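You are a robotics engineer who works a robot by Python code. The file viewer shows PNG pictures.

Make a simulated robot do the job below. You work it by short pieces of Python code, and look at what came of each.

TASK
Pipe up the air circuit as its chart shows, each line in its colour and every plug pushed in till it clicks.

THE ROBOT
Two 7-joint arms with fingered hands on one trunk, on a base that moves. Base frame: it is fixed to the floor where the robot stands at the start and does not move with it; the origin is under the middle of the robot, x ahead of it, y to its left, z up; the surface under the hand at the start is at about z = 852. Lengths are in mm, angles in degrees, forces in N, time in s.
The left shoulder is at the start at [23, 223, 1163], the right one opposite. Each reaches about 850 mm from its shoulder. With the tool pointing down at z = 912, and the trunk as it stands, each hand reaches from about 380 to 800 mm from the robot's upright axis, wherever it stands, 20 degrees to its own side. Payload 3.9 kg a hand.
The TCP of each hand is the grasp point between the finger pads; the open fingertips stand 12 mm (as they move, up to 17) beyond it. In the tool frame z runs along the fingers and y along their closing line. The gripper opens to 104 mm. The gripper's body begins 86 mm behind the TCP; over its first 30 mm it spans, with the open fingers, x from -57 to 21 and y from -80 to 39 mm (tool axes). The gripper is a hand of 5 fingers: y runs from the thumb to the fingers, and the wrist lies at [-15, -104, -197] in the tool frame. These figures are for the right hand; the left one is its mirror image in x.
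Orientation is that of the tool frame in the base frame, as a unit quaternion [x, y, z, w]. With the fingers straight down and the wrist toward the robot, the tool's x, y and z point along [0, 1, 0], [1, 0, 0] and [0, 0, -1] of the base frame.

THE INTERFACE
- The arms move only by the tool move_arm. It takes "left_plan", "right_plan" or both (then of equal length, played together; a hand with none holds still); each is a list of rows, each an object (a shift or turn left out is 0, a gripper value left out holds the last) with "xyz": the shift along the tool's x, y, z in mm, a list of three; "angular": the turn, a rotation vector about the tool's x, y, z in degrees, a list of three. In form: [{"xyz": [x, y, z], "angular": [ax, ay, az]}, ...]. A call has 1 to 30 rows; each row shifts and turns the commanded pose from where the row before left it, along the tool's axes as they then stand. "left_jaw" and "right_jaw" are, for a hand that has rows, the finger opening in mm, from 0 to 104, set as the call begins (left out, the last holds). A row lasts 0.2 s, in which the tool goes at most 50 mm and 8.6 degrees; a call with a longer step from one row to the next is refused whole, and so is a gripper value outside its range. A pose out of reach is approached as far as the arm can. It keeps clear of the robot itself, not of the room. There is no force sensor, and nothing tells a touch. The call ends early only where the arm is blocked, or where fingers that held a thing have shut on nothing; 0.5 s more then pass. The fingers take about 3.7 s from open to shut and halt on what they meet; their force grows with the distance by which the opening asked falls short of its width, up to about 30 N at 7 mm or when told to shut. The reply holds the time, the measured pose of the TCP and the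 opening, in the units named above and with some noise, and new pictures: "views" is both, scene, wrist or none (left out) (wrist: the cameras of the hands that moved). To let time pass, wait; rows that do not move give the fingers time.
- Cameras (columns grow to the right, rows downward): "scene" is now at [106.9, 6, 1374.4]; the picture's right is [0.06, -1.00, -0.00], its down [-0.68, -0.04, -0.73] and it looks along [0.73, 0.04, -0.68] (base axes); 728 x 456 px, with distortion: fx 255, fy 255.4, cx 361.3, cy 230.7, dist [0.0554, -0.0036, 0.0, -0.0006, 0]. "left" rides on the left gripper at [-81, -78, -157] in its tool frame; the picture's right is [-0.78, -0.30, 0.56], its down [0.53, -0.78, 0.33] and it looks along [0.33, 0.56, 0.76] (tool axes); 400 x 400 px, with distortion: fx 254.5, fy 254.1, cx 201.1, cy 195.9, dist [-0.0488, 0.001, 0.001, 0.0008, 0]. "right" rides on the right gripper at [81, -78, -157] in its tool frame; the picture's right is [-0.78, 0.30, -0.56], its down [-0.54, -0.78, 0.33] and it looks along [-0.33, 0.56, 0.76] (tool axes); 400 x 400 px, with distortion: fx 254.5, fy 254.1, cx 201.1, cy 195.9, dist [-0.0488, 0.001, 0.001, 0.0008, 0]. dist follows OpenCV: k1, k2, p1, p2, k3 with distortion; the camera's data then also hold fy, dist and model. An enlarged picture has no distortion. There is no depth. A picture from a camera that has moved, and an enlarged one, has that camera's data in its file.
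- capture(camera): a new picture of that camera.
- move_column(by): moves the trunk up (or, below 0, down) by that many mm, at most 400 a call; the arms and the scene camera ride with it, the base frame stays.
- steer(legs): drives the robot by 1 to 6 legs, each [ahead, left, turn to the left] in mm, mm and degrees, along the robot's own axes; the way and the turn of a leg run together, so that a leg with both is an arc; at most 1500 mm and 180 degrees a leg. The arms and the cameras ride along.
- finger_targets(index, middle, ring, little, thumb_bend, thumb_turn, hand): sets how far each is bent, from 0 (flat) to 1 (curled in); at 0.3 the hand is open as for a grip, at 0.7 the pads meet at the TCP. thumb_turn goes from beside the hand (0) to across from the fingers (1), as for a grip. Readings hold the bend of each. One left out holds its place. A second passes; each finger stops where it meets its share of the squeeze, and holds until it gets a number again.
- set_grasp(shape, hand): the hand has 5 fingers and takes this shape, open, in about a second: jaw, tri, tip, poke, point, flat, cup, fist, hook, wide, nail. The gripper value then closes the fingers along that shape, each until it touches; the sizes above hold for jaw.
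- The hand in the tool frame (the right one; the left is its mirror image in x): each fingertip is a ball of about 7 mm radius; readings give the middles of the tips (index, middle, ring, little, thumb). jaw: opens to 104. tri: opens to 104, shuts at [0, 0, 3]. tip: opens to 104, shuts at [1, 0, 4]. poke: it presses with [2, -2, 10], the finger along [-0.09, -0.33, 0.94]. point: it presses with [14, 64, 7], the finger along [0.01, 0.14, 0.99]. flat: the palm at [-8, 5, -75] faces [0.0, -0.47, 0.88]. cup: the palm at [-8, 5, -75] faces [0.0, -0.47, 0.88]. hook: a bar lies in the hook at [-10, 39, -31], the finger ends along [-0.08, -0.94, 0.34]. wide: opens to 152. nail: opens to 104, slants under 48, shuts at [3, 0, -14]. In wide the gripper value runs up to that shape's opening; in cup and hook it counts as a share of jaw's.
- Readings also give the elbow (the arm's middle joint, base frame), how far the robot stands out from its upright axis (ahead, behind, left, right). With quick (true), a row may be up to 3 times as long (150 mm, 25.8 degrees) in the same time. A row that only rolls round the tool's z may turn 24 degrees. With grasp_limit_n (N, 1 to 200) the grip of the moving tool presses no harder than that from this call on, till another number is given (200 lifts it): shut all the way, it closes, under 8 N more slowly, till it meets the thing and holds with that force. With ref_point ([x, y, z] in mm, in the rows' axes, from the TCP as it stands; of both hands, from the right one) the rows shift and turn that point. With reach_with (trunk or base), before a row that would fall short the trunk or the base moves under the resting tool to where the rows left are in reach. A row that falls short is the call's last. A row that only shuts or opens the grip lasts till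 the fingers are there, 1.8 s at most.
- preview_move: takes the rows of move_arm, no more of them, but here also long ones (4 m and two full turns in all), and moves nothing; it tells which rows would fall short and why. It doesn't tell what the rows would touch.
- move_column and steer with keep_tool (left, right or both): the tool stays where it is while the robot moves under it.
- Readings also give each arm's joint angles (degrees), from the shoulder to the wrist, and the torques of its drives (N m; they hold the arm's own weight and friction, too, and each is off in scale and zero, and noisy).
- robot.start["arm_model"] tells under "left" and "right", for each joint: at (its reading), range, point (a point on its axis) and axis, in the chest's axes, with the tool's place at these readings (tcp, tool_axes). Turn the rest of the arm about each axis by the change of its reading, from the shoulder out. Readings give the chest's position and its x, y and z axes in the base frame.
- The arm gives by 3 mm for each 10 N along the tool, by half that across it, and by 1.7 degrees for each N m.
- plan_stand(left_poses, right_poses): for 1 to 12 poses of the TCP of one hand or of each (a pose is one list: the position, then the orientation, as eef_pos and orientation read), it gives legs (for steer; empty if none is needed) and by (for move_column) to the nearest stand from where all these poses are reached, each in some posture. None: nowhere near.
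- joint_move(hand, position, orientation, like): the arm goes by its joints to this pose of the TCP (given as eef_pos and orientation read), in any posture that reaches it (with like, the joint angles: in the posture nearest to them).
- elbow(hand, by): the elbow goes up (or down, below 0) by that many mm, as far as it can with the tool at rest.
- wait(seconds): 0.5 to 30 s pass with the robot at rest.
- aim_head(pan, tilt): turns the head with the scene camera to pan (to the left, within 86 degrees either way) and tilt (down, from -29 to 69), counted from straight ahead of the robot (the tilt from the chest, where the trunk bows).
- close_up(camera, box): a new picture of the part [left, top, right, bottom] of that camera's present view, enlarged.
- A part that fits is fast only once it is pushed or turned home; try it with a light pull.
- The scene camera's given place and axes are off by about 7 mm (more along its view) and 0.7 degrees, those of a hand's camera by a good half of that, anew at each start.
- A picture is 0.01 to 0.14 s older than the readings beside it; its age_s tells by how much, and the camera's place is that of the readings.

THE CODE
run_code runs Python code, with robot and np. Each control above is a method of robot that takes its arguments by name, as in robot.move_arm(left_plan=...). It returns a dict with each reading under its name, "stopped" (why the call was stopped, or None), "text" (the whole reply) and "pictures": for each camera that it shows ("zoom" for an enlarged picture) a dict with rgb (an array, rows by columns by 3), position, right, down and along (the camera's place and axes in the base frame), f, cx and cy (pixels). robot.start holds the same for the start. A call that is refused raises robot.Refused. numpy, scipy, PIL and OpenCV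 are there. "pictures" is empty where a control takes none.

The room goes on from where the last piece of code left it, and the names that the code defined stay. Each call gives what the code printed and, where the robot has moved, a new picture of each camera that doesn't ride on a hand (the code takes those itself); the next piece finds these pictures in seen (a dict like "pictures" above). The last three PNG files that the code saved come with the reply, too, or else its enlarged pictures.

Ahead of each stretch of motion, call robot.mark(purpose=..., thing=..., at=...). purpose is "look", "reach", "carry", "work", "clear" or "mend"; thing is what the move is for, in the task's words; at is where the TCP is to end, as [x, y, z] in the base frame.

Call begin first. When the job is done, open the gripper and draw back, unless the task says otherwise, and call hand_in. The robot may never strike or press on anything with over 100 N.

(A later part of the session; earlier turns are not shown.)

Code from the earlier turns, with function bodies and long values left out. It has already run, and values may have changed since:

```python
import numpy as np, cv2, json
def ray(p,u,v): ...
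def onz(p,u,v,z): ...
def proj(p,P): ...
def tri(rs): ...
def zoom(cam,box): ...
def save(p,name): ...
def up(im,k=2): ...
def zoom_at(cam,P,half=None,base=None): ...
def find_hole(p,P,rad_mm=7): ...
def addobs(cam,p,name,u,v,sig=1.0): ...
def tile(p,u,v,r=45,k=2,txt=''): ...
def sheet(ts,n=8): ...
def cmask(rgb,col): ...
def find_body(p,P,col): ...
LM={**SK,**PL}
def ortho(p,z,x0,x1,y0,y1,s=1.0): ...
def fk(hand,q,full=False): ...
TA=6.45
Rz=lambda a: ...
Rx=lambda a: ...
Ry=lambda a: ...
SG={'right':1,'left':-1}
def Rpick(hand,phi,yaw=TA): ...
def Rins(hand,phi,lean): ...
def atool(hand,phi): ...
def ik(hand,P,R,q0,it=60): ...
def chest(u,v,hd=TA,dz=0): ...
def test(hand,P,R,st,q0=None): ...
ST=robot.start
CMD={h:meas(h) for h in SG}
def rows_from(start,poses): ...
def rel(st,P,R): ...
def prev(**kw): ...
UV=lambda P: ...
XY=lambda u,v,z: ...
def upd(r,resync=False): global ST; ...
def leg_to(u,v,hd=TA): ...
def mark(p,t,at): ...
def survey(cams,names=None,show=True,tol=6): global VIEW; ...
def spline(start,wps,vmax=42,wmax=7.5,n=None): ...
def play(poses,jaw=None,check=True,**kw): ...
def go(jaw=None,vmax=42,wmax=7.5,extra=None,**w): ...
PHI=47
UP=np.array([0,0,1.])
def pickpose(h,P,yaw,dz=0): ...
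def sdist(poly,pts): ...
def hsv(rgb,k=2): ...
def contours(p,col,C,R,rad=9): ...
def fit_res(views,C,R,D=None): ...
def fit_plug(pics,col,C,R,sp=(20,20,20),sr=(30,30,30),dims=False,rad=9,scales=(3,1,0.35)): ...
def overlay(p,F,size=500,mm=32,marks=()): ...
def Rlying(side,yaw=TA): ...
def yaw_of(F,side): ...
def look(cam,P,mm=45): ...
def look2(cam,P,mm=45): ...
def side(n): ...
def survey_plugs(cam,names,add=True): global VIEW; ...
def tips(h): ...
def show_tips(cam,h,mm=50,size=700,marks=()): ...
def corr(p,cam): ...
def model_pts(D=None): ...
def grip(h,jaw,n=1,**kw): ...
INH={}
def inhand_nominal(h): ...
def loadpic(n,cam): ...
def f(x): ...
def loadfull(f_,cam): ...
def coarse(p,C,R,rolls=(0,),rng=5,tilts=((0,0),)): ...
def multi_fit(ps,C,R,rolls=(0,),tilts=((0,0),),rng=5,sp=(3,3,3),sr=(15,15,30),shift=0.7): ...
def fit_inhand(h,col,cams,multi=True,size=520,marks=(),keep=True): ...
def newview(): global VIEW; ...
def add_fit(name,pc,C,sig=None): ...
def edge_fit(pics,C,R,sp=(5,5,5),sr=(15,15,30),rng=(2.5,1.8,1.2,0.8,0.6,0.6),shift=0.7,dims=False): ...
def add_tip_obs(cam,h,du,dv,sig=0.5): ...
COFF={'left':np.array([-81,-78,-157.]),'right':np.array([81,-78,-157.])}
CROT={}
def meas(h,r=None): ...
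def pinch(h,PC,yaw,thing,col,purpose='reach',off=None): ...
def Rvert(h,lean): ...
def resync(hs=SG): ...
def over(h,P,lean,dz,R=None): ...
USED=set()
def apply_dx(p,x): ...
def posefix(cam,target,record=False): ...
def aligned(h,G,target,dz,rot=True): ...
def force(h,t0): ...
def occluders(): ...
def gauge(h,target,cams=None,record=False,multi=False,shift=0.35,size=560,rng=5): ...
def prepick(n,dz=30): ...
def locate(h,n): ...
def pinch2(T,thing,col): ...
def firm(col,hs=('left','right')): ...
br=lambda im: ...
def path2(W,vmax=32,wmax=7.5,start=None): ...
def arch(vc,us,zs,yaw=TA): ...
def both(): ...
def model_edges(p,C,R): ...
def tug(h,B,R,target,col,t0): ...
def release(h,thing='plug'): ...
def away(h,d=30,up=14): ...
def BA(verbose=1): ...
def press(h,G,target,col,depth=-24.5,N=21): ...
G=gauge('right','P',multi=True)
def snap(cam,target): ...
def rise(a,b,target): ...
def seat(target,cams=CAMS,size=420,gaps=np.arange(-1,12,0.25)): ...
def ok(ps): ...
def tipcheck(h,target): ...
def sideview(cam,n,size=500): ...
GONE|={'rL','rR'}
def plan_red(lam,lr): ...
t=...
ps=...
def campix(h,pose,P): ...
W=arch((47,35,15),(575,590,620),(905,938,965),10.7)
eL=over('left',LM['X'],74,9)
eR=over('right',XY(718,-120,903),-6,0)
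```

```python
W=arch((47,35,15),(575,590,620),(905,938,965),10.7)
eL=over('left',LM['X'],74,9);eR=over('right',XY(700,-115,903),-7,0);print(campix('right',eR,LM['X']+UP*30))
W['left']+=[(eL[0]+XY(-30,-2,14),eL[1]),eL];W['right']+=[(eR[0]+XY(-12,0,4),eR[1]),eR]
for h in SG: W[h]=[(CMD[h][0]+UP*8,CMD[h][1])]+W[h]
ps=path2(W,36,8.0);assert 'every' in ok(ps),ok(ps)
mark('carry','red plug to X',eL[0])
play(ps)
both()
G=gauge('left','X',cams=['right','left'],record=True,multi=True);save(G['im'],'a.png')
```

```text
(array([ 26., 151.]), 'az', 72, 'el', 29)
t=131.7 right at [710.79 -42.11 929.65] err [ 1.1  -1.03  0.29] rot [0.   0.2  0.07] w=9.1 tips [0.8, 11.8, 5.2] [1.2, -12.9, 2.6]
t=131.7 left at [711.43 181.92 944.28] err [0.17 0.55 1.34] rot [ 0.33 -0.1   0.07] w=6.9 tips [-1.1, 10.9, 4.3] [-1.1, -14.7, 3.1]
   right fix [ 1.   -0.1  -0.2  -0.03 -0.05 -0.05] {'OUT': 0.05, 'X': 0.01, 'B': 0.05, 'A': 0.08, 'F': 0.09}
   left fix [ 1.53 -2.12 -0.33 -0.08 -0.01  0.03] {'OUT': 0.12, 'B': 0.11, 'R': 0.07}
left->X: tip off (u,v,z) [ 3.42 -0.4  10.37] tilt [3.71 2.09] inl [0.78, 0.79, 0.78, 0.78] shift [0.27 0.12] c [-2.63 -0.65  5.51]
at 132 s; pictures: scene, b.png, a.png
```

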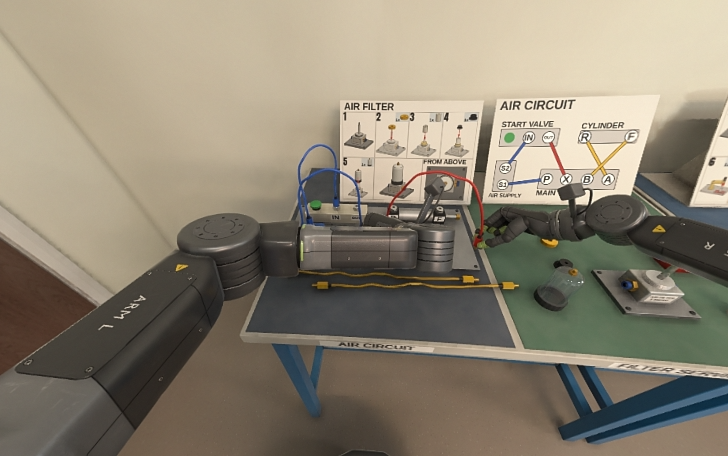

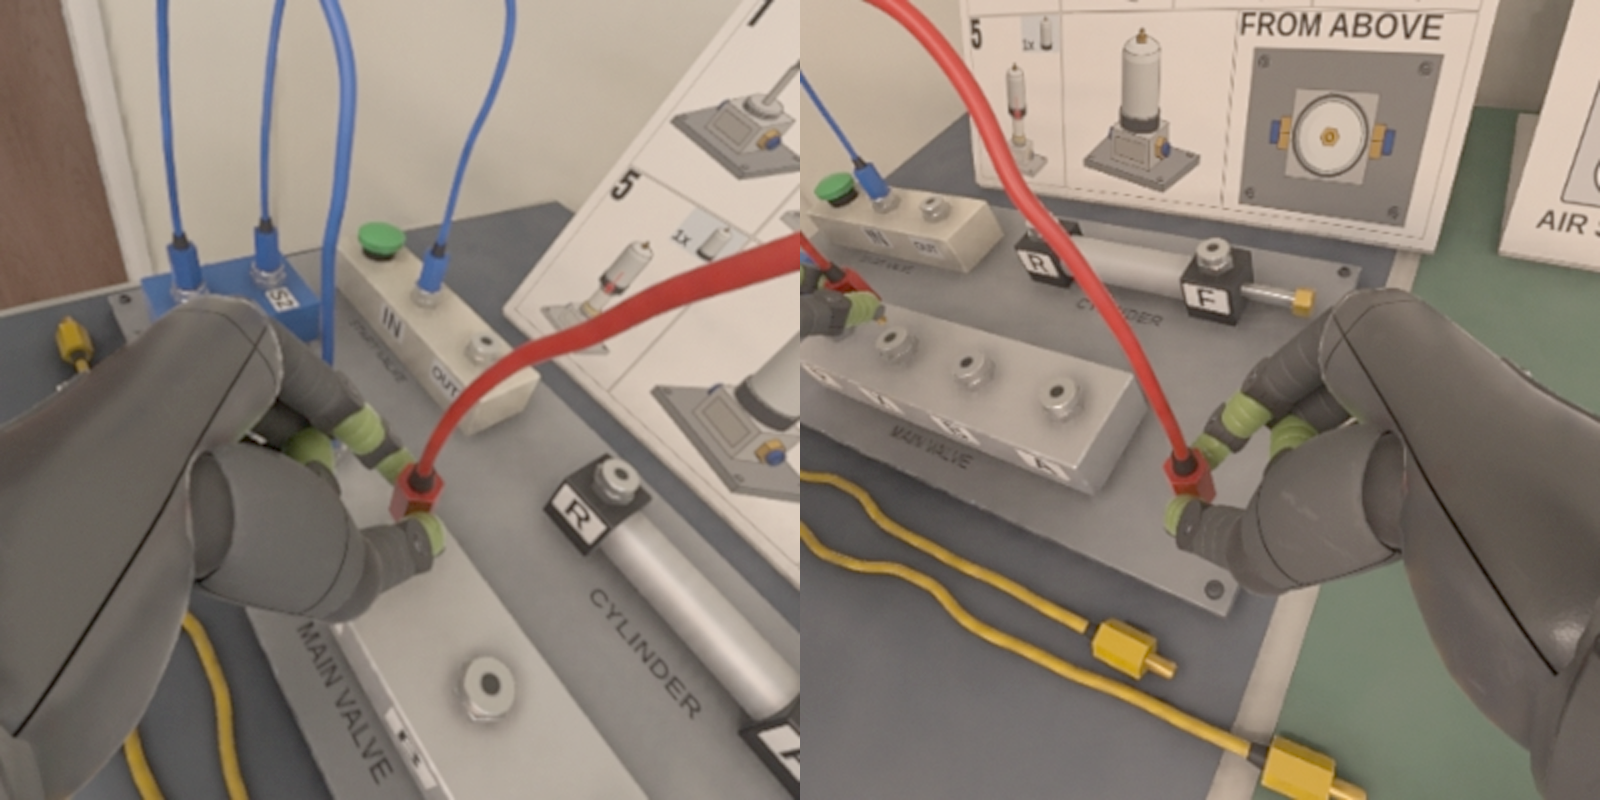

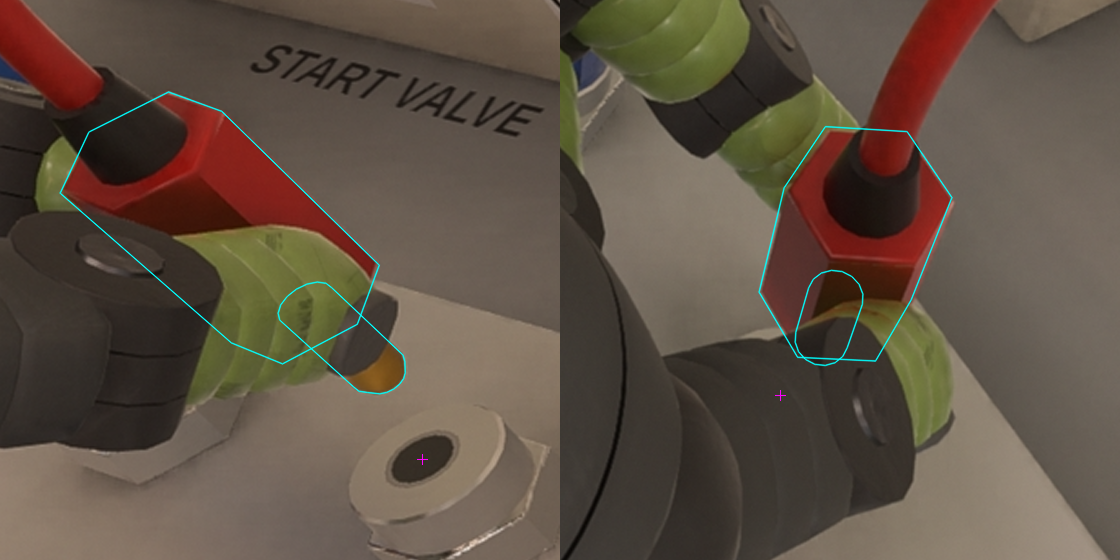

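```python
def settle(h,G,target,col,cams=None,dz=4):
    e=aligned(h,G,target,dz);mark('carry',f'{col} plug to {target}',e[0]);go(**{h:[e]},vmax=8);USED.add(target)
    return gauge(h,target,cams)
def tug(h,B,R,target,col,t0,top=-10):
    mark('work',f'light pull on the {col} plug in {target}',B+UP*-13)
    play({h:[(B+UP*z,R) for z in (-19.5,-14.5,top-1.3,top)]})
    print('force change',1000*force(h,t0));return seat(target)
def pad(im):
    im=cv2.resize(im,(int(im.shape[1]*420/im.shape[0]),420));return np.hstack([im,np.zeros((420,1260-im.shape[1],3),np.uint8)])
G=settle('left',G,'X','red',['right','left']);ims=[pad(G['im'])];save(ims[0],'a.png')
assert G['inl']>0.65 and np.linalg.norm(G['off'][:2])<2
B,R,t0,Sx=press('left',G,'X','red');ims.append(Sx['im'])
if Sx['gap']<1:
    Sx=tug('left',B,R,'X','red',t0);ims.append(Sx['im'])
save(np.vstack(ims),'a.png')
```

```text
t=132.7 left at [710.42 181.47 938.73] err [ 0.97 -1.1   1.82] rot [ 0.17 -0.12  0.17] w=6.9 tips [-1.1, 10.9, 4.3] [-1.1, -14.7, 3.1]
   right fix [ 1.   -0.24 -0.12 -0.03 -0.02 -0.05] {'OUT': 0.04, 'B': 0.03, 'A': 0.07, 'F': 0.05}
   left fix [ 1.69  0.12 -1.15 -0.03  0.    0.01] {'OUT': 0.14, 'B': 0.07, 'R': 0.06}
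left->X: tip off (u,v,z) [1.03 0.62 3.7 ] tilt [-0.   -0.03] inl [0.8, 0.8] shift [0.29 0.14] c [-1.91  1.73  5.92]
t=134.0 left at [708.9  180.93 928.42] err [ 0.4  -0.88  3.21] rot [-0.05 -0.34  0.12] w=7.3 tips [-1.1, 10.9, 4.3] [0.2, -14.0, 3.0]
t=135.3 left at [710.58 182.69 918.7 ] err [ 2.24  1.86 10.  ] rot [ 0.07 -1.08  0.31] w=6.1 tips [-1.8, 9.7, 3.3] [-1.6, -14.1, 2.1]
   scene fix [-0.02 -0.01 -0.03  0.    0.   -0.  ] {'OUT': 0.02, 'R': 0.03, 'F': 0.03}
   left fix [ 1.44 -1.39 -0.81 -0.06  0.01  0.03] {'OUT': 0.11, 'B': 0.11, 'R': 0.12}
   right fix [ 0.48 -0.08 -1.   -0.04  0.02 -0.04] {'OUT': 0.03, 'B': 0.05, 'A': 0.11, 'F': 0.15}
X: shoulder [-0.37 -0.02 -0.83] tilt [-1.31 -2.45] inl 0.56 shift [-0.32 -0.36  0.11  0.25]
t=136.7 left at [710.48 182.36 922.37] err [ 1.98  0.55 -0.83] rot [0.17 0.05 0.28] w=5.2 tips [-0.7, 10.3, 5.0] [-0.5, -13.5, 2.7]
force change [  1.42  -1.67 -31.38]
   scene fix [-0.03 -0.01 -0.04 -0.    0.01  0.  ] {'R': 0.01, 'F': 0.03}
   left fix [ 1.77 -1.42 -1.54 -0.07  0.01 -0.04] {'OUT': 0.1, 'B': 0.07, 'R': 0.13}
   right fix [ 0.23 -0.04 -0.07  0.    0.01 -0.02] {'OUT': 0.02, 'B': 0.03, 'A': 0.08, 'F': 0.14}
X: shoulder [-0.19  0.47 -0.65] tilt [ 1.26 -1.  ] inl 0.61 shift [ 0.01 -0.16 -0.05  0.38]
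at 137 s; pictures: scene, a.png
```

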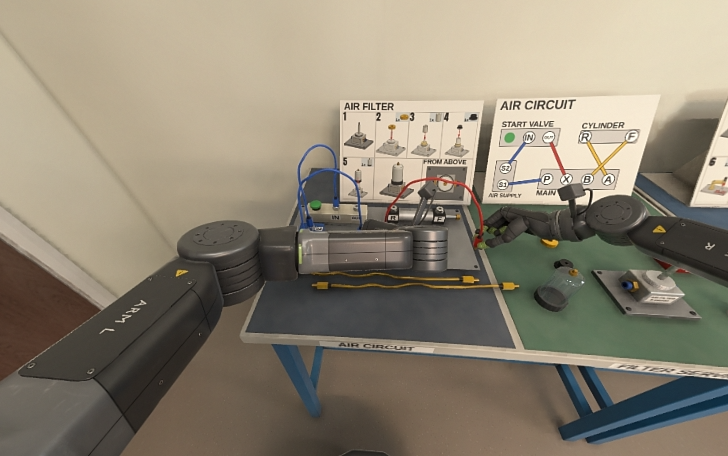

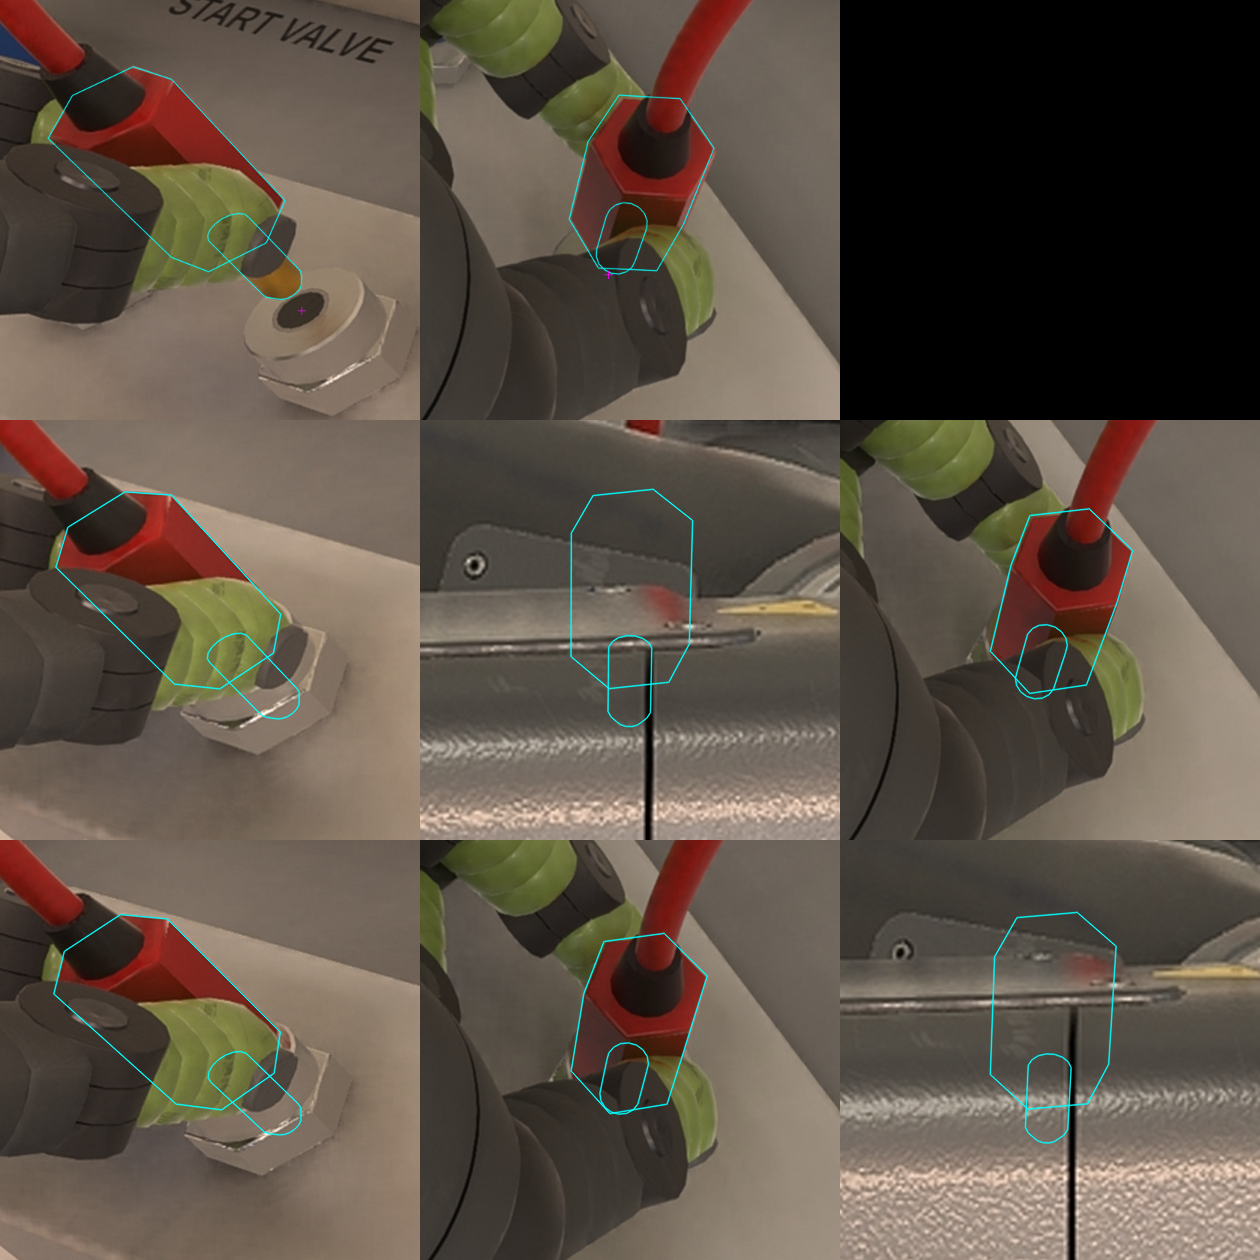

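```python
release('left','red plug in X')
F=fit_inhand('right','r',['right','scene'])
eL=(XY(630,310,958),Rins('left',PHI,10));eR=over('right',LM['OUT'],-4,9)
W=dict(left=[away('left',40,16),(XY(635,165,955),Rins('left',PHI,48)),(XY(628,285,958),Rins('left',PHI,15)),eL],
       right=[(CMD['right'][0]+XY(35,8,32),CMD['right'][1]),(XY(815,-10,968),eR[1]),(eR[0]+XY(-2,-30,14),eR[1]),eR])
ps=path2(W,32);print(ok({'right':ps['right']+[(eR[0]-UP*34,eR[1])]}))
mark('carry','red plug to OUT',eR[0])
play(ps)
both()
G=gauge('right','OUT',record=True,multi=True);save(G['im'],'a.png')
```

```text
t=137.7 left at [708.73 181.06 922.2 ] err [0.38 0.12 1.99] rot [ 0.11 -0.23  0.09] w=27.8 tips [0.7, 21.5, 4.1] [0.0, -22.1, 3.4]
right ['right', 'scene'] c [1.93 1.93 6.87] phi 44.8 skew -0.1 inl 0.72 263 shift [ 0.72 -0.76] 
   tips in plug frame [ 0.67 10.04 -0.38] [ -7.31 -13.39  -2.47] stem tip [709.44 -37.12 901.42] axis [-0.048, -0.033, -0.998]
every row is in reach
t=141.7 left at [592.54 379.39 961.15] err [1.36 0.58 3.15] rot [-0.13  0.09 -0.09] w=30.3 tips [0.7, 21.5, 4.1] [0.8, -24.3, 2.7]
t=141.7 right at [824.4  268.   946.73] err [-0.27 -0.14  2.13] rot [0.08 0.12 0.11] w=7.8 tips [0.2, 12.8, 4.9] [0.6, -12.8, 3.3]
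   left fix [-0.14 -0.16 -0.75 -0.03  0.04  0.03] {'OUT': 0.01, 'B': 0.09, 'R': 0.12}
   scene fix [-0.22 -0.03  0.17  0.    0.    0.01] {'OUT': 0.01, 'B': 0.07, 'A': 0.06, 'R': 0.07, 'F': 0.05}
   right fix [0. 0. 0. 0. 0. 0.] {}
right->OUT: tip off (u,v,z) [-0.85 -1.08 10.21] tilt [-0.81  1.06] inl [0.78, 0.78, 0.79, 0.79] shift [-0.01 -0.2  -0.99 -0.68] c [0.27 1.64 6.5 ]
at 142 s; pictures: scene, b.png, a.png
```

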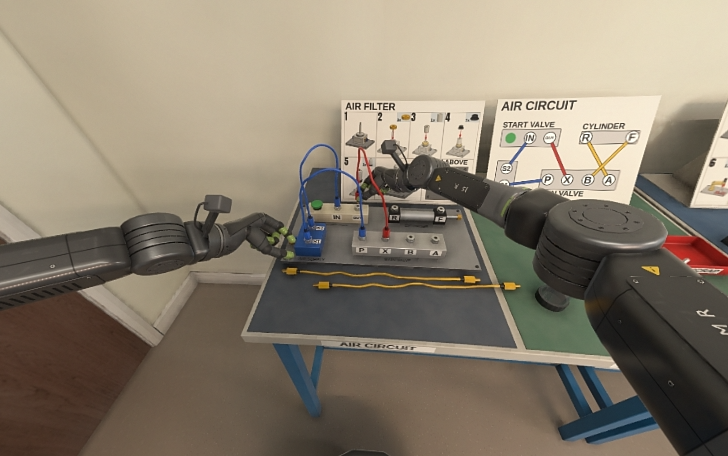

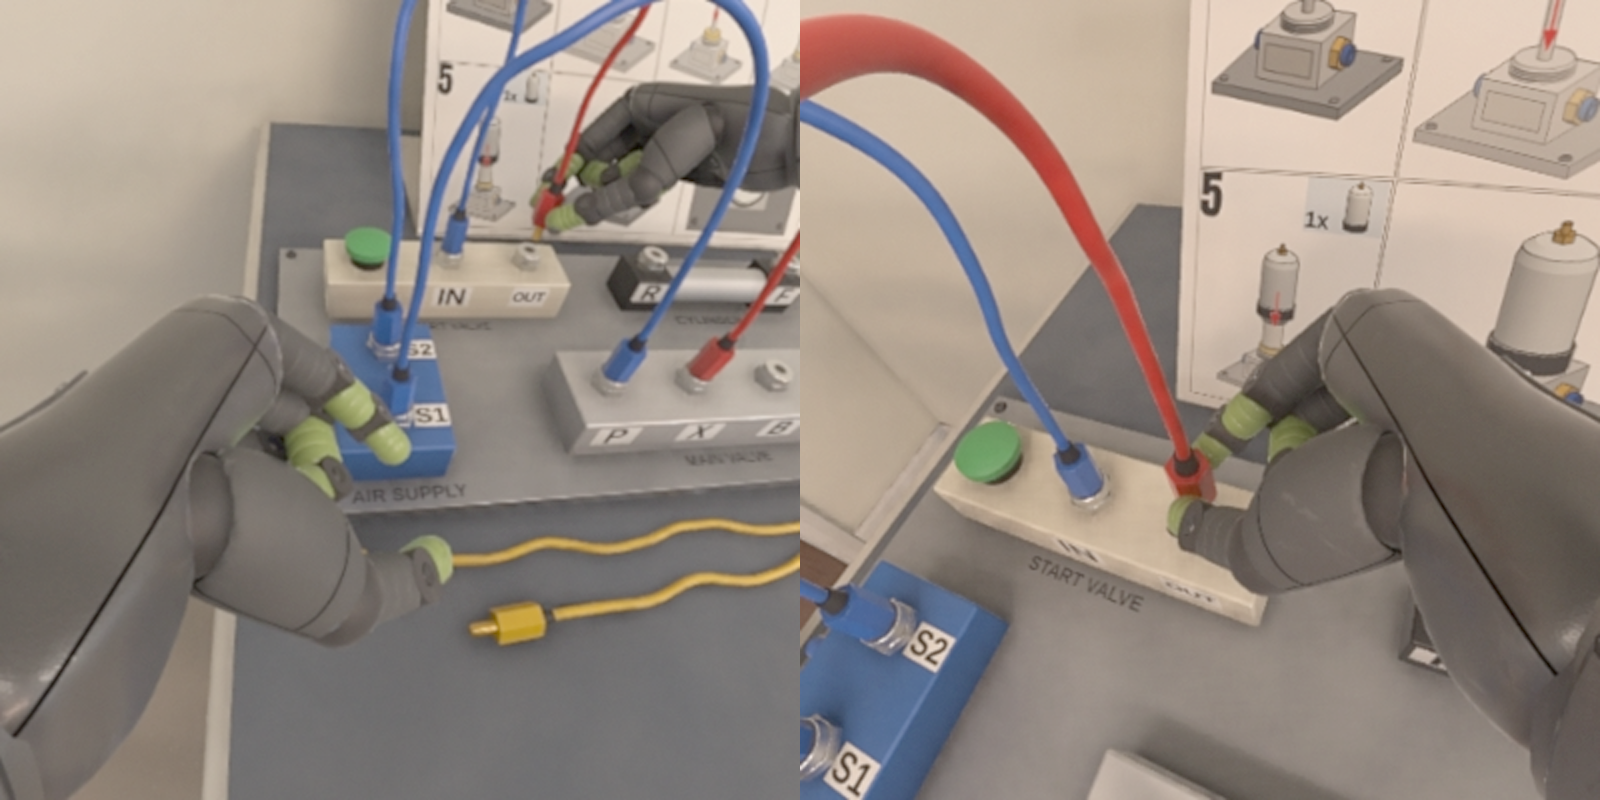

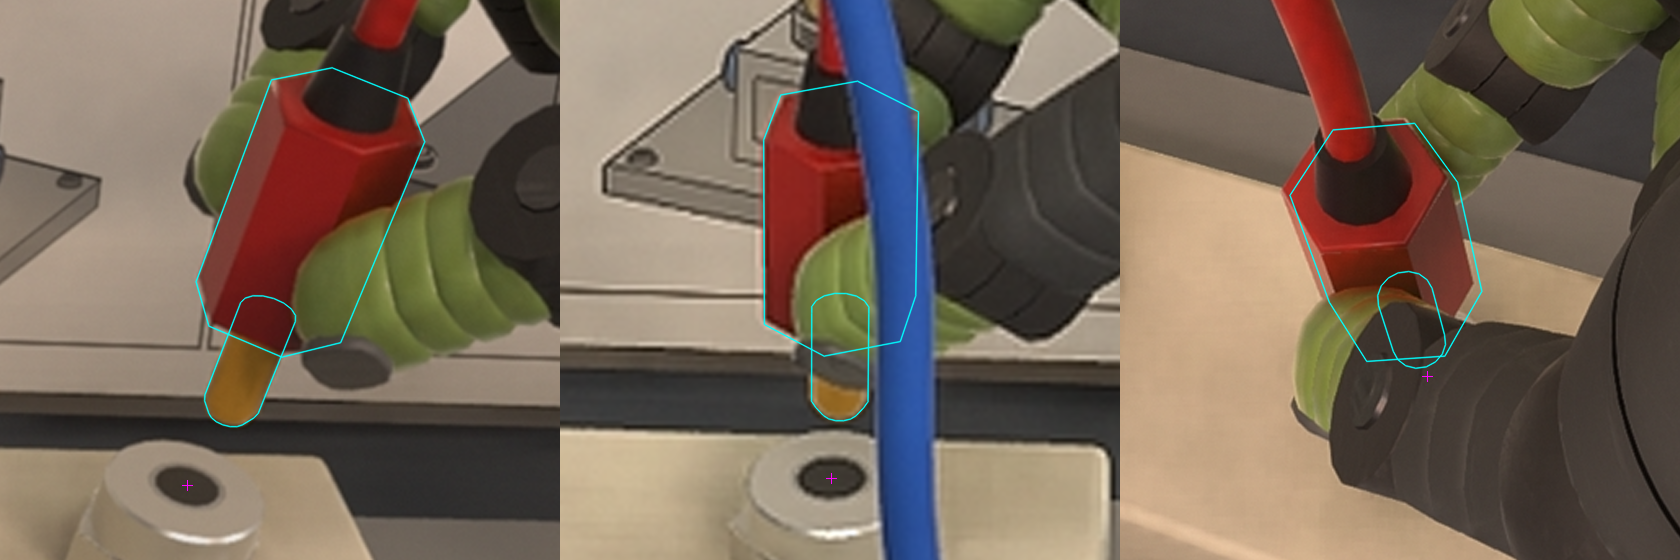

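```python
seat('X');seat('P')
B,R,t0,Sx=press('right',G,'OUT','red',N=18);ims=[Sx['im']]
if Sx['gap']<1 and Sx['inl']>0.55:
    Sx=tug('right',B,R,'OUT','red',t0);ims.append(Sx['im'])
save(np.vstack(ims),'a.png')
```

```text
X: shoulder [ 0.   -0.03  0.91] tilt [ 1.72 -0.13] inl 0.87 shift [0.16 0.08]
P: shoulder [-0.32  0.02 -0.81] tilt [0.81 0.81] inl 0.80 shift [ 0.07 -0.23]
t=143.3 right at [824.24 269.55 930.17] err [-0.68 -0.26  3.7 ] rot [ 0.21 -0.04  0.15] w=7.4 tips [0.5, 13.0, 5.0] [0.6, -12.8, 3.3]
t=144.8 right at [825.56 267.54 921.64] err [ 1.63 -2.09 11.67] rot [ 0.82 -0.51 -0.08] w=7.7 tips [1.7, 11.9, 4.9] [3.1, -11.4, 2.3]
   scene fix [-0.08 -0.02  0.02  0.   -0.   -0.  ] {'B': 0.03, 'A': 0.04, 'R': 0.02}
   left fix [-0.5   0.93 -1.71  0.07  0.09  0.05] {'B': 0.11, 'R': 0.09, 'F': 0.21}
   right fix [0. 0. 0. 0. 0. 0.] {}
OUT: shoulder [ 0.39 -0.25  3.54] tilt [-3.47  0.76] inl 0.79 shift [ 0.18 -0.35 -0.1  -0.25]
at 145 s; pictures: scene, a.png
```

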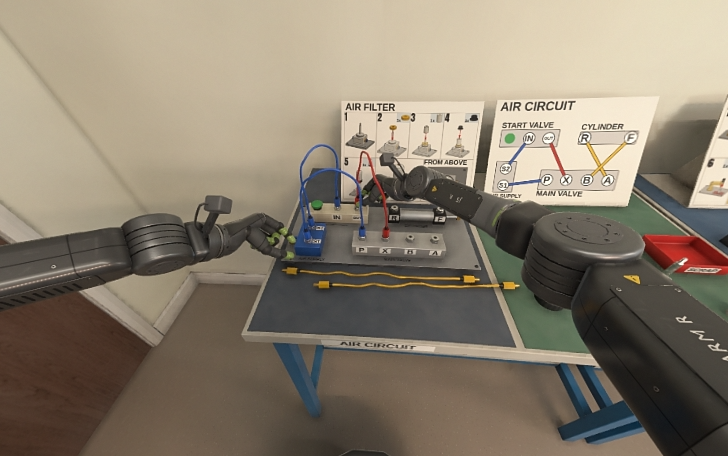

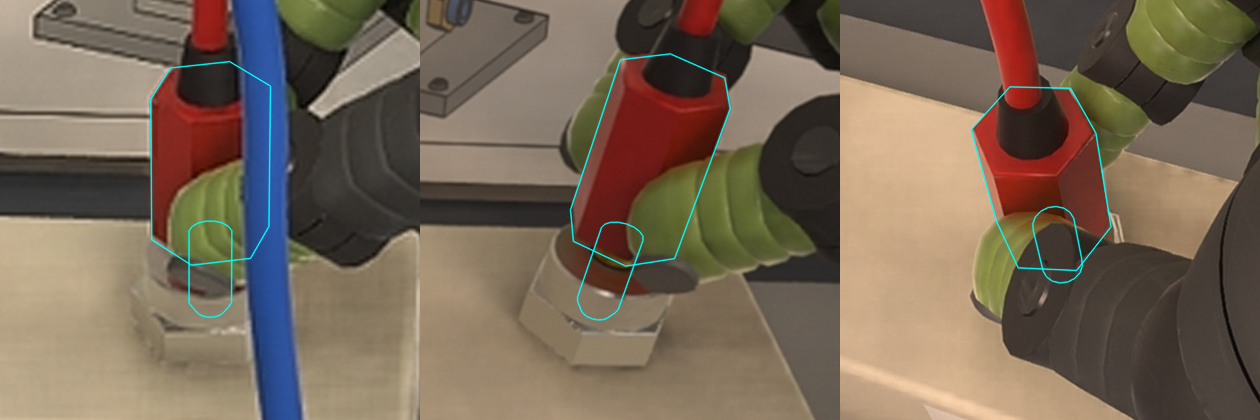

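```python
mark('work','red plug into OUT',B+UP*-15)
play({'right':[(B+XY(u,v,z),R) for u,v,z in((-2.5,0.5,-24.5),(-3.7,0.8,-24.5),(-4,0.8,-25.5),(-4,0.8,-26.5))]},{'right':0},grasp_limit_n=21)
t0=np.array(ST['right_joint torques']);Sx=seat('OUT');ims=[Sx['im']]
if Sx['gap']<1 and Sx['inl']>0.55:
    Sx=tug('right',B+XY(-1.5,0,0),R,'OUT','red',t0,-12);ims.append(Sx['im'])
save(np.vstack(ims),'a.png')
```

```text
t=145.8 right at [823.87 269.01 918.85] err [ 3.02 -1.15 10.87] rot [ 0.74 -0.58 -0.16] w=7.1 tips [0.8, 12.4, 4.7] [1.0, -10.4, 1.9]
   scene fix [-0.08 -0.01  0.07 -0.    0.    0.01] {'B': 0.04, 'A': 0.1, 'R': 0.04}
   left fix [-0.13  0.45 -0.61  0.04  0.02  0.01] {'B': 0.09, 'R': 0.01}
   right fix [0. 0. 0. 0. 0. 0.] {}
OUT: shoulder [ 0.19 -0.06 -0.57] tilt [-0.11 -0.17] inl 0.68 shift [ 0.29 -0.29 -0.67 -0.32]
t=147.1 right at [823.39 269.44 922.27] err [-0.04 -0.21 -0.2 ] rot [-0.1   0.08  0.15] w=6.5 tips [2.6, 11.4, 4.9] [-0.8, -11.6, 3.1]
force change [  0.2    2.87 -19.77]
   scene fix [-0.08  0.03 -0.01  0.    0.    0.  ] {'B': 0.05, 'A': 0.06, 'R': 0.01, 'F': 0.04}
   left fix [-0.35  0.46 -0.35  0.02  0.03  0.02] {'B': 0.13, 'R': 0.07}
   right fix [0. 0. 0. 0. 0. 0.] {}
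OUT: shoulder [-0.3  -0.1  -0.41] tilt [2.06 2.31] inl 0.78 shift [ 0.39  0.06 -0.1   0.55]
at 148 s; pictures: scene, a.png
```

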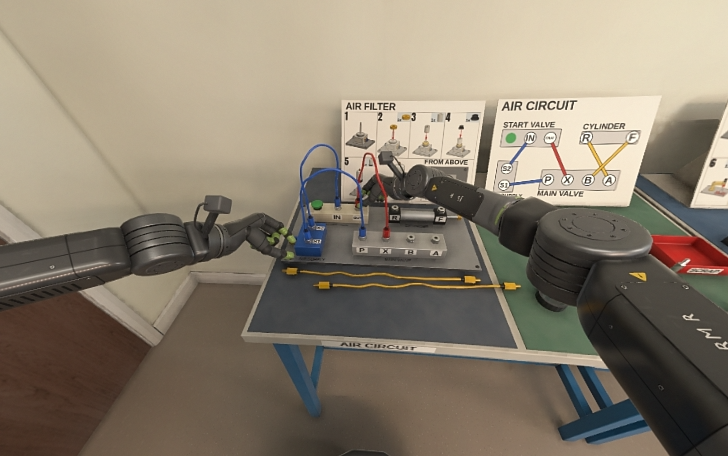

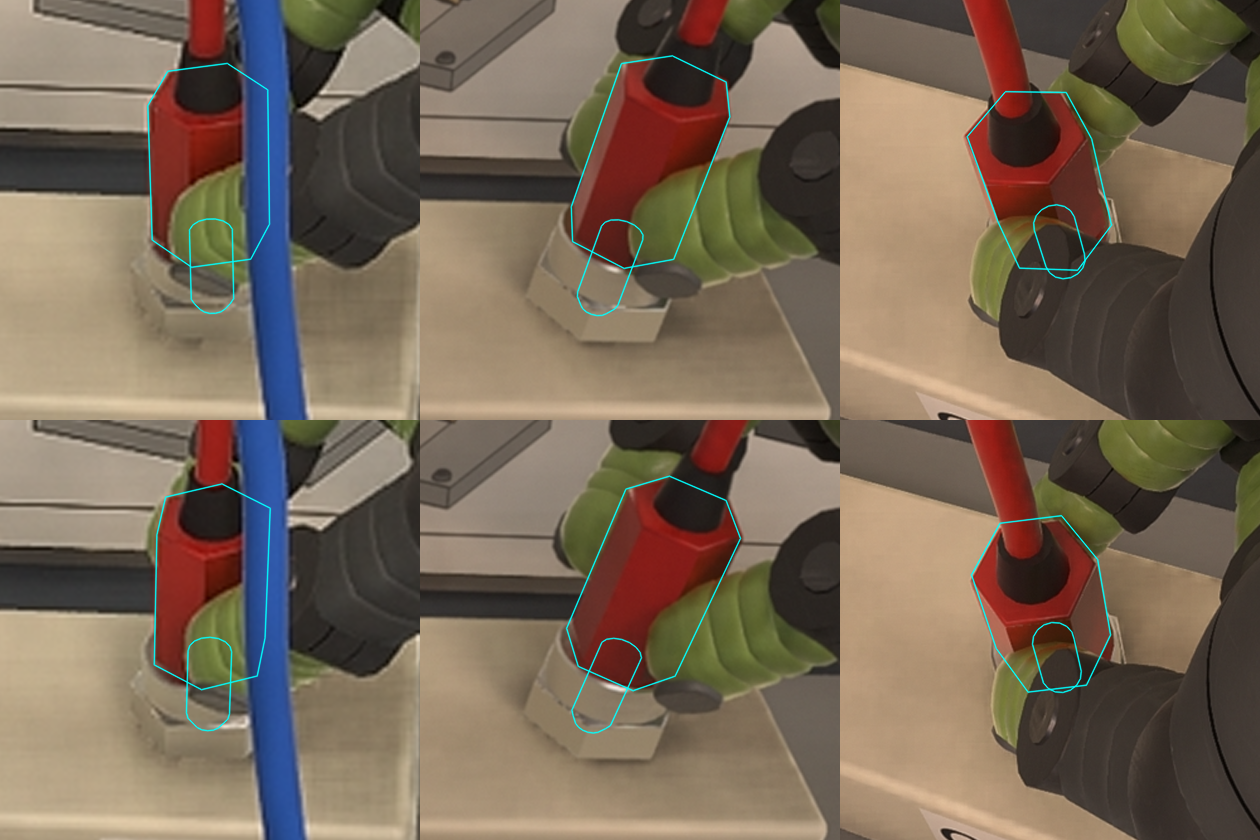

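```python
release('right','red plug in OUT')
eL,eR=prepick('y2L'),prepick('y2R')
mark('reach','plugs of the first yellow line',prepick('y2R',0)[0])
P,R=CMD['right'];PL_,RL_=CMD['left']
W=dict(right=[away('right',35,16),(XY(840,25,965),R),(XY(740,-100,970),Rpick('right',-5)),(eR[0]+XY(10,8,35),Rpick('right',38,10)),eR],
       left=[(PL_+XY(-3,0,0),RL_),(XY(612,295,955),Rpick('left',-25)),(XY(604,268,940),Rpick('left',10)),(eL[0]+XY(0,4,20),Rpick('left',40,9.6)),eL])
play(path2(W,40),{'left':26,'right':26})
Lr={h:locate(h,n) for h,n in(('left','y2L'),('right','y2R'))};both()
save(np.hstack([v[2] for v in Lr.values()]),'a.png')
save(np.hstack([sideview('left',n) for n in('P','OUT','X')]),'c.png')
```

```text
t=148.7 right at [824.08 268.64 920.68] err [ 0.34 -1.06  1.2 ] rot [0.11 0.02 0.13] w=29.4 tips [1.0, 22.1, 4.2] [-1.8, -21.6, 2.9]
t=153.6 right at [ 648.69 -110.85  891.78] err [ 1.62 -2.12 -0.01] rot [ 0.35 -0.19  0.39] w=24.8 tips [0.4, 19.5, 4.1] [-0.2, -20.3, 3.5]
t=153.6 left at [575.6  308.75 892.92] err [-0.09  0.89  1.13] rot [ 0.2  -0.25 -0.01] w=25.4 tips [0.3, 19.2, 3.6] [0.1, -20.6, 3.4]
y2L corr [ 1.51 -0.42 -2.38] yaw 10.2 inl 0.9
y2R corr [-0.02  0.68 -0.98] yaw 9.4 inl 0.87
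at 154 s; pictures: scene, b.png, a.png, c.png
```

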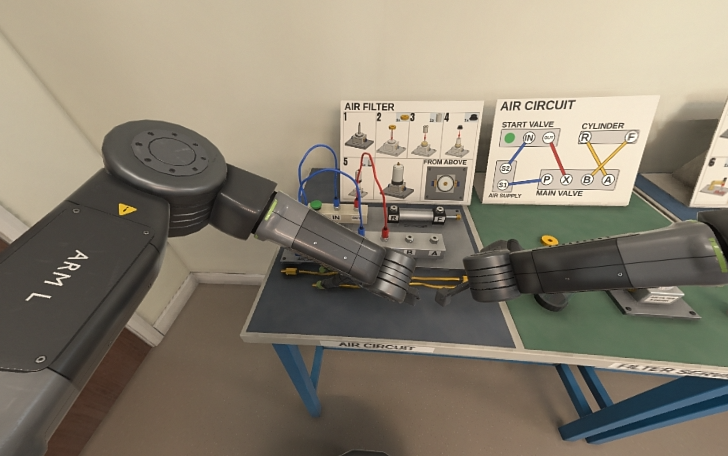

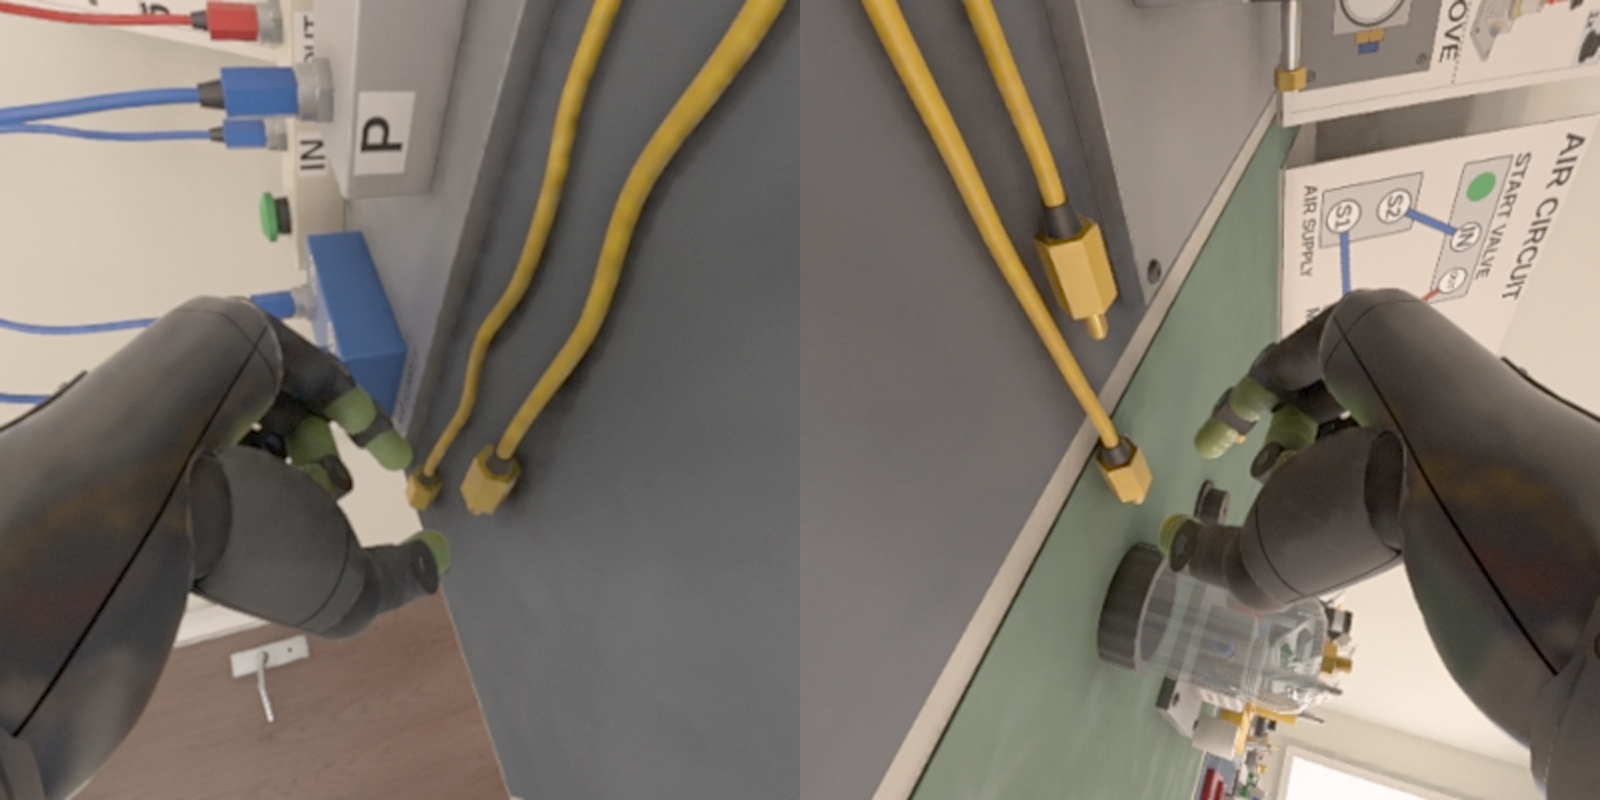

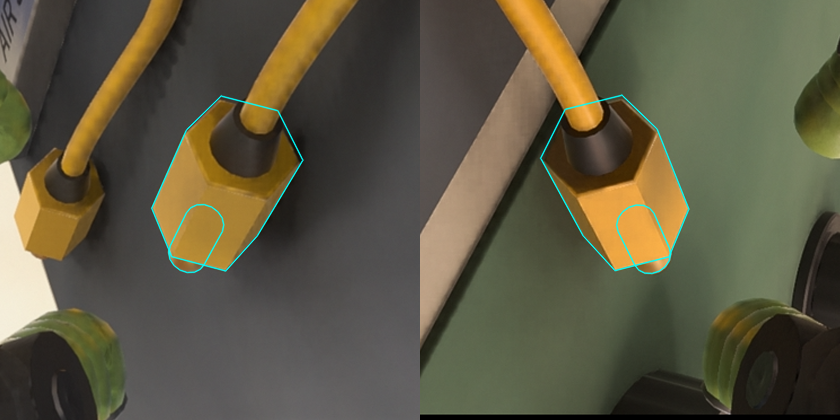

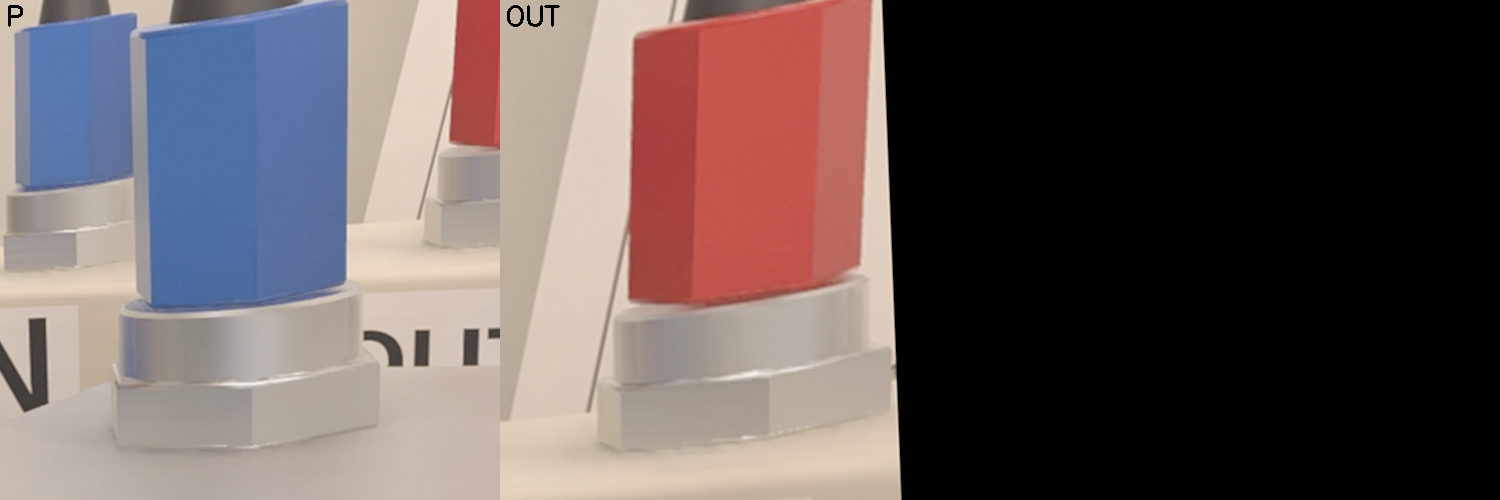

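```python
ims=pinch2({h:v[:2] for h,v in Lr.items()},'plugs of the first yellow line','y');GONE|={'y2L','y2R'}
def offc(h):
    c,r=INH[h];T=(np.array(ST[h+'_fingertips'])[[0,4]]-c)@r;return T[:,0].mean()
print([offc(h) for h in SG])
if all(abs(offc(h))<3.6 for h in SG): ims+=firm('y')
save(br(np.hstack(ims)),'a.png')
def plan_y(lam,lr,u,v):
    W=arch((35,15,-25),(618,615,635),(908,945,968),9.7)
    eL=over('left',LM['A'],lam,9);eR=over('right',XY(u,v,915),lr,0)
    W['left']+=[(eL[0]+XY(-25,12,14),eL[1]),eL];W['right']+=[(eR[0]+XY(-12,0,4),eR[1]),eR]
    return path2(W,36,8.0),eL,eR
for a in [(45,0,700,-195),(50,5,690,-185),(40,-5,710,-200)]:
    ps,eL,eR=plan_y(*a);print(a,campix('right',eR,LM['A']+UP*30),ok({'left':ps['left']+[(eL[0]-UP*34,eL[1])]})[:120],'|',ok({'right':ps['right']})[:120])
```

```text
t=155.1 left at [578.4  308.21 861.81] err [0.74 0.56 1.32] rot [ 0.26 -0.15 -0.24] w=25.4 tips [0.3, 19.2, 3.6] [0.1, -20.6, 3.4]
t=155.1 right at [ 647.77 -108.52  861.69] err [ 0.4  -0.5   1.21] rot [ 0.15 -0.29 -0.07] w=24.8 tips [0.3, 20.2, 4.4] [-1.7, -21.3, 2.7]
t=156.7 left at [577.16 308.46 860.65] err [-0.5   0.8   0.17] rot [ 0.12 -0.15 -0.16] w=13.2 tips [-1.3, 14.2, 4.5] [-0.2, -13.3, 3.0]
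t=156.7 right at [ 649.75 -107.7   862.7 ] err [2.37 0.32 2.22] rot [ 0.17 -0.39  0.04] w=10.4 tips [0.3, 15.3, 4.6] [-1.3, -12.2, 2.8]
t=157.9 left at [577.31 306.87 870.41] err [-0.35 -0.79  1.92] rot [ 0.3  -0.11 -0.09] w=13.2 tips [-1.3, 14.2, 4.5] [-0.2, -13.3, 3.0]
t=157.9 right at [ 648.75 -108.83  869.24] err [ 1.37 -0.81  0.75] rot [ 0.17 -0.02 -0.03] w=12.1 tips [1.5, 14.6, 3.7] [0.3, -13.4, 3.2]
left ['left'] c [-1.96  2.9   2.59] phi 46.1 skew 0.9 inl 0.92 130 shift [] 
   tips in plug frame [-0.83 11.27  2.  ] [  0.96 -16.23   1.27] stem tip [575.96 333.21 867.74] axis [-0.161, 0.987, 0.02]
right ['right'] c [2.11 2.54 3.37] phi 46.5 skew 3.2 inl 0.86 127 shift [] 
   tips in plug frame [ 0.5  11.99  1.33] [ -2.36 -15.87   0.23] stem tip [ 656.98 -134.4   865.58] axis [0.217, -0.976, 0.007]
[np.float64(-0.9329230629421436), np.float64(0.06379391468566792)]
t=159.1 left at [577.33 307.33 879.19] err [-0.33 -0.33  1.7 ] rot [ 0.22 -0.04 -0.05] w=13.1 tips [-1.3, 14.2, 4.5] [-0.2, -13.3, 3.0]
t=159.1 right at [ 648.11 -108.71  878.19] err [ 0.73 -0.69  0.7 ] rot [ 0.18 -0.01  0.03] w=9.0 tips [0.1, 13.4, 5.0] [0.5, -11.1, 3.2]
left ['left'] c [-2.4   2.74  3.78] phi 44.5 skew 0.3 inl 0.85 129 shift [] 
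   tips in plug frame [-0.67 11.44  1.35] [  3.4  -15.82   0.93] stem tip [575.45 334.14 876.08] axis [-0.171, 0.984, 0.048]
right ['right'] c [3.76 2.17 5.71] phi 45.3 skew 3.2 inl 0.71 107 shift [] 
   tips in plug frame [ 0.15 11.53  2.68] [ -7.66 -11.59  -0.23] stem tip [ 656.08 -134.9   872.2 ] axis [0.217, -0.976, 0.026]
(45, 0, 700, -195) (array([ 48., 181.]), 'az', 66, 'el', 35) left hand would fall short: row 21 (row 21: the arm would meet the other arm; short by 22.0 mm and 0.0 degrees; the last | every row is in reach
(50, 5, 690, -185) (array([ 51., 185.]), 'az', 61, 'el', 36) left hand would fall short: row 20, 21, 22 (row 20: the arm would meet the other arm; short by 10.0 mm and 0.0 degrees;  | every row is in reach
(40, -5, 710, -200) (array([ 49., 177.]), 'az', 70, 'el', 35) every row is in reach | every row is in reach
at 163 s; pictures: scene, a.png
```

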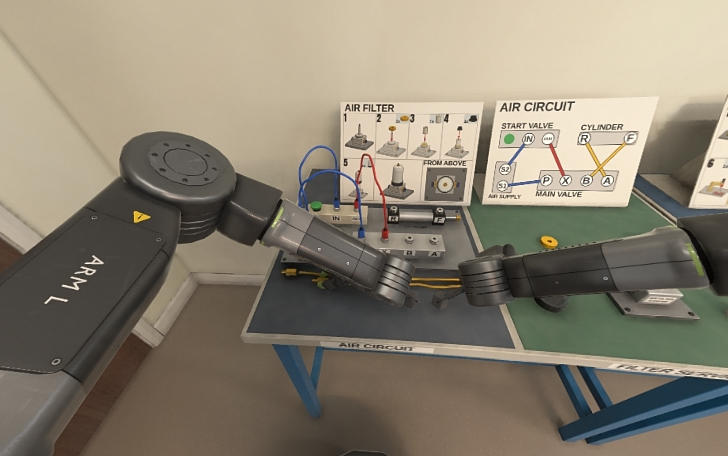

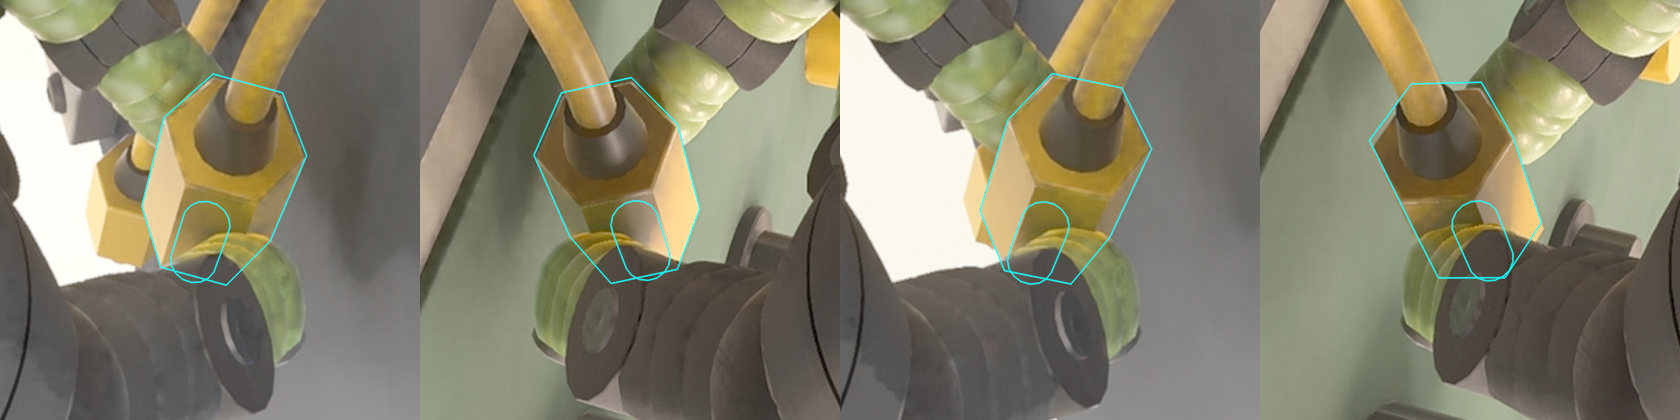

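```python
ims=[fit_inhand(h,'y',[h],size=600)['im'] for h in('left','right')]
save(br(np.hstack(ims+[show_tips('right','right',26,600)])),'a.png')
```

```text
left ['left'] c [-3.1   2.4   4.39] phi 44.0 skew 0.0 inl 0.78 129 shift [] 
   tips in plug frame [-0.42 11.85  1.37] [  5.09 -15.15   1.12] stem tip [575.   334.02 875.35] axis [-0.176, 0.983, 0.055]
right ['right'] c [3.96 1.19 6.14] phi 43.7 skew 3.3 inl 0.85 78 shift [] 
   tips in plug frame [ 0.24 12.56  2.7 ] [ -7.95 -10.41  -0.23] stem tip [ 655.19 -135.19  872.5 ] axis [0.219, -0.974, 0.055]
at 169 s; pictures: a.png
```

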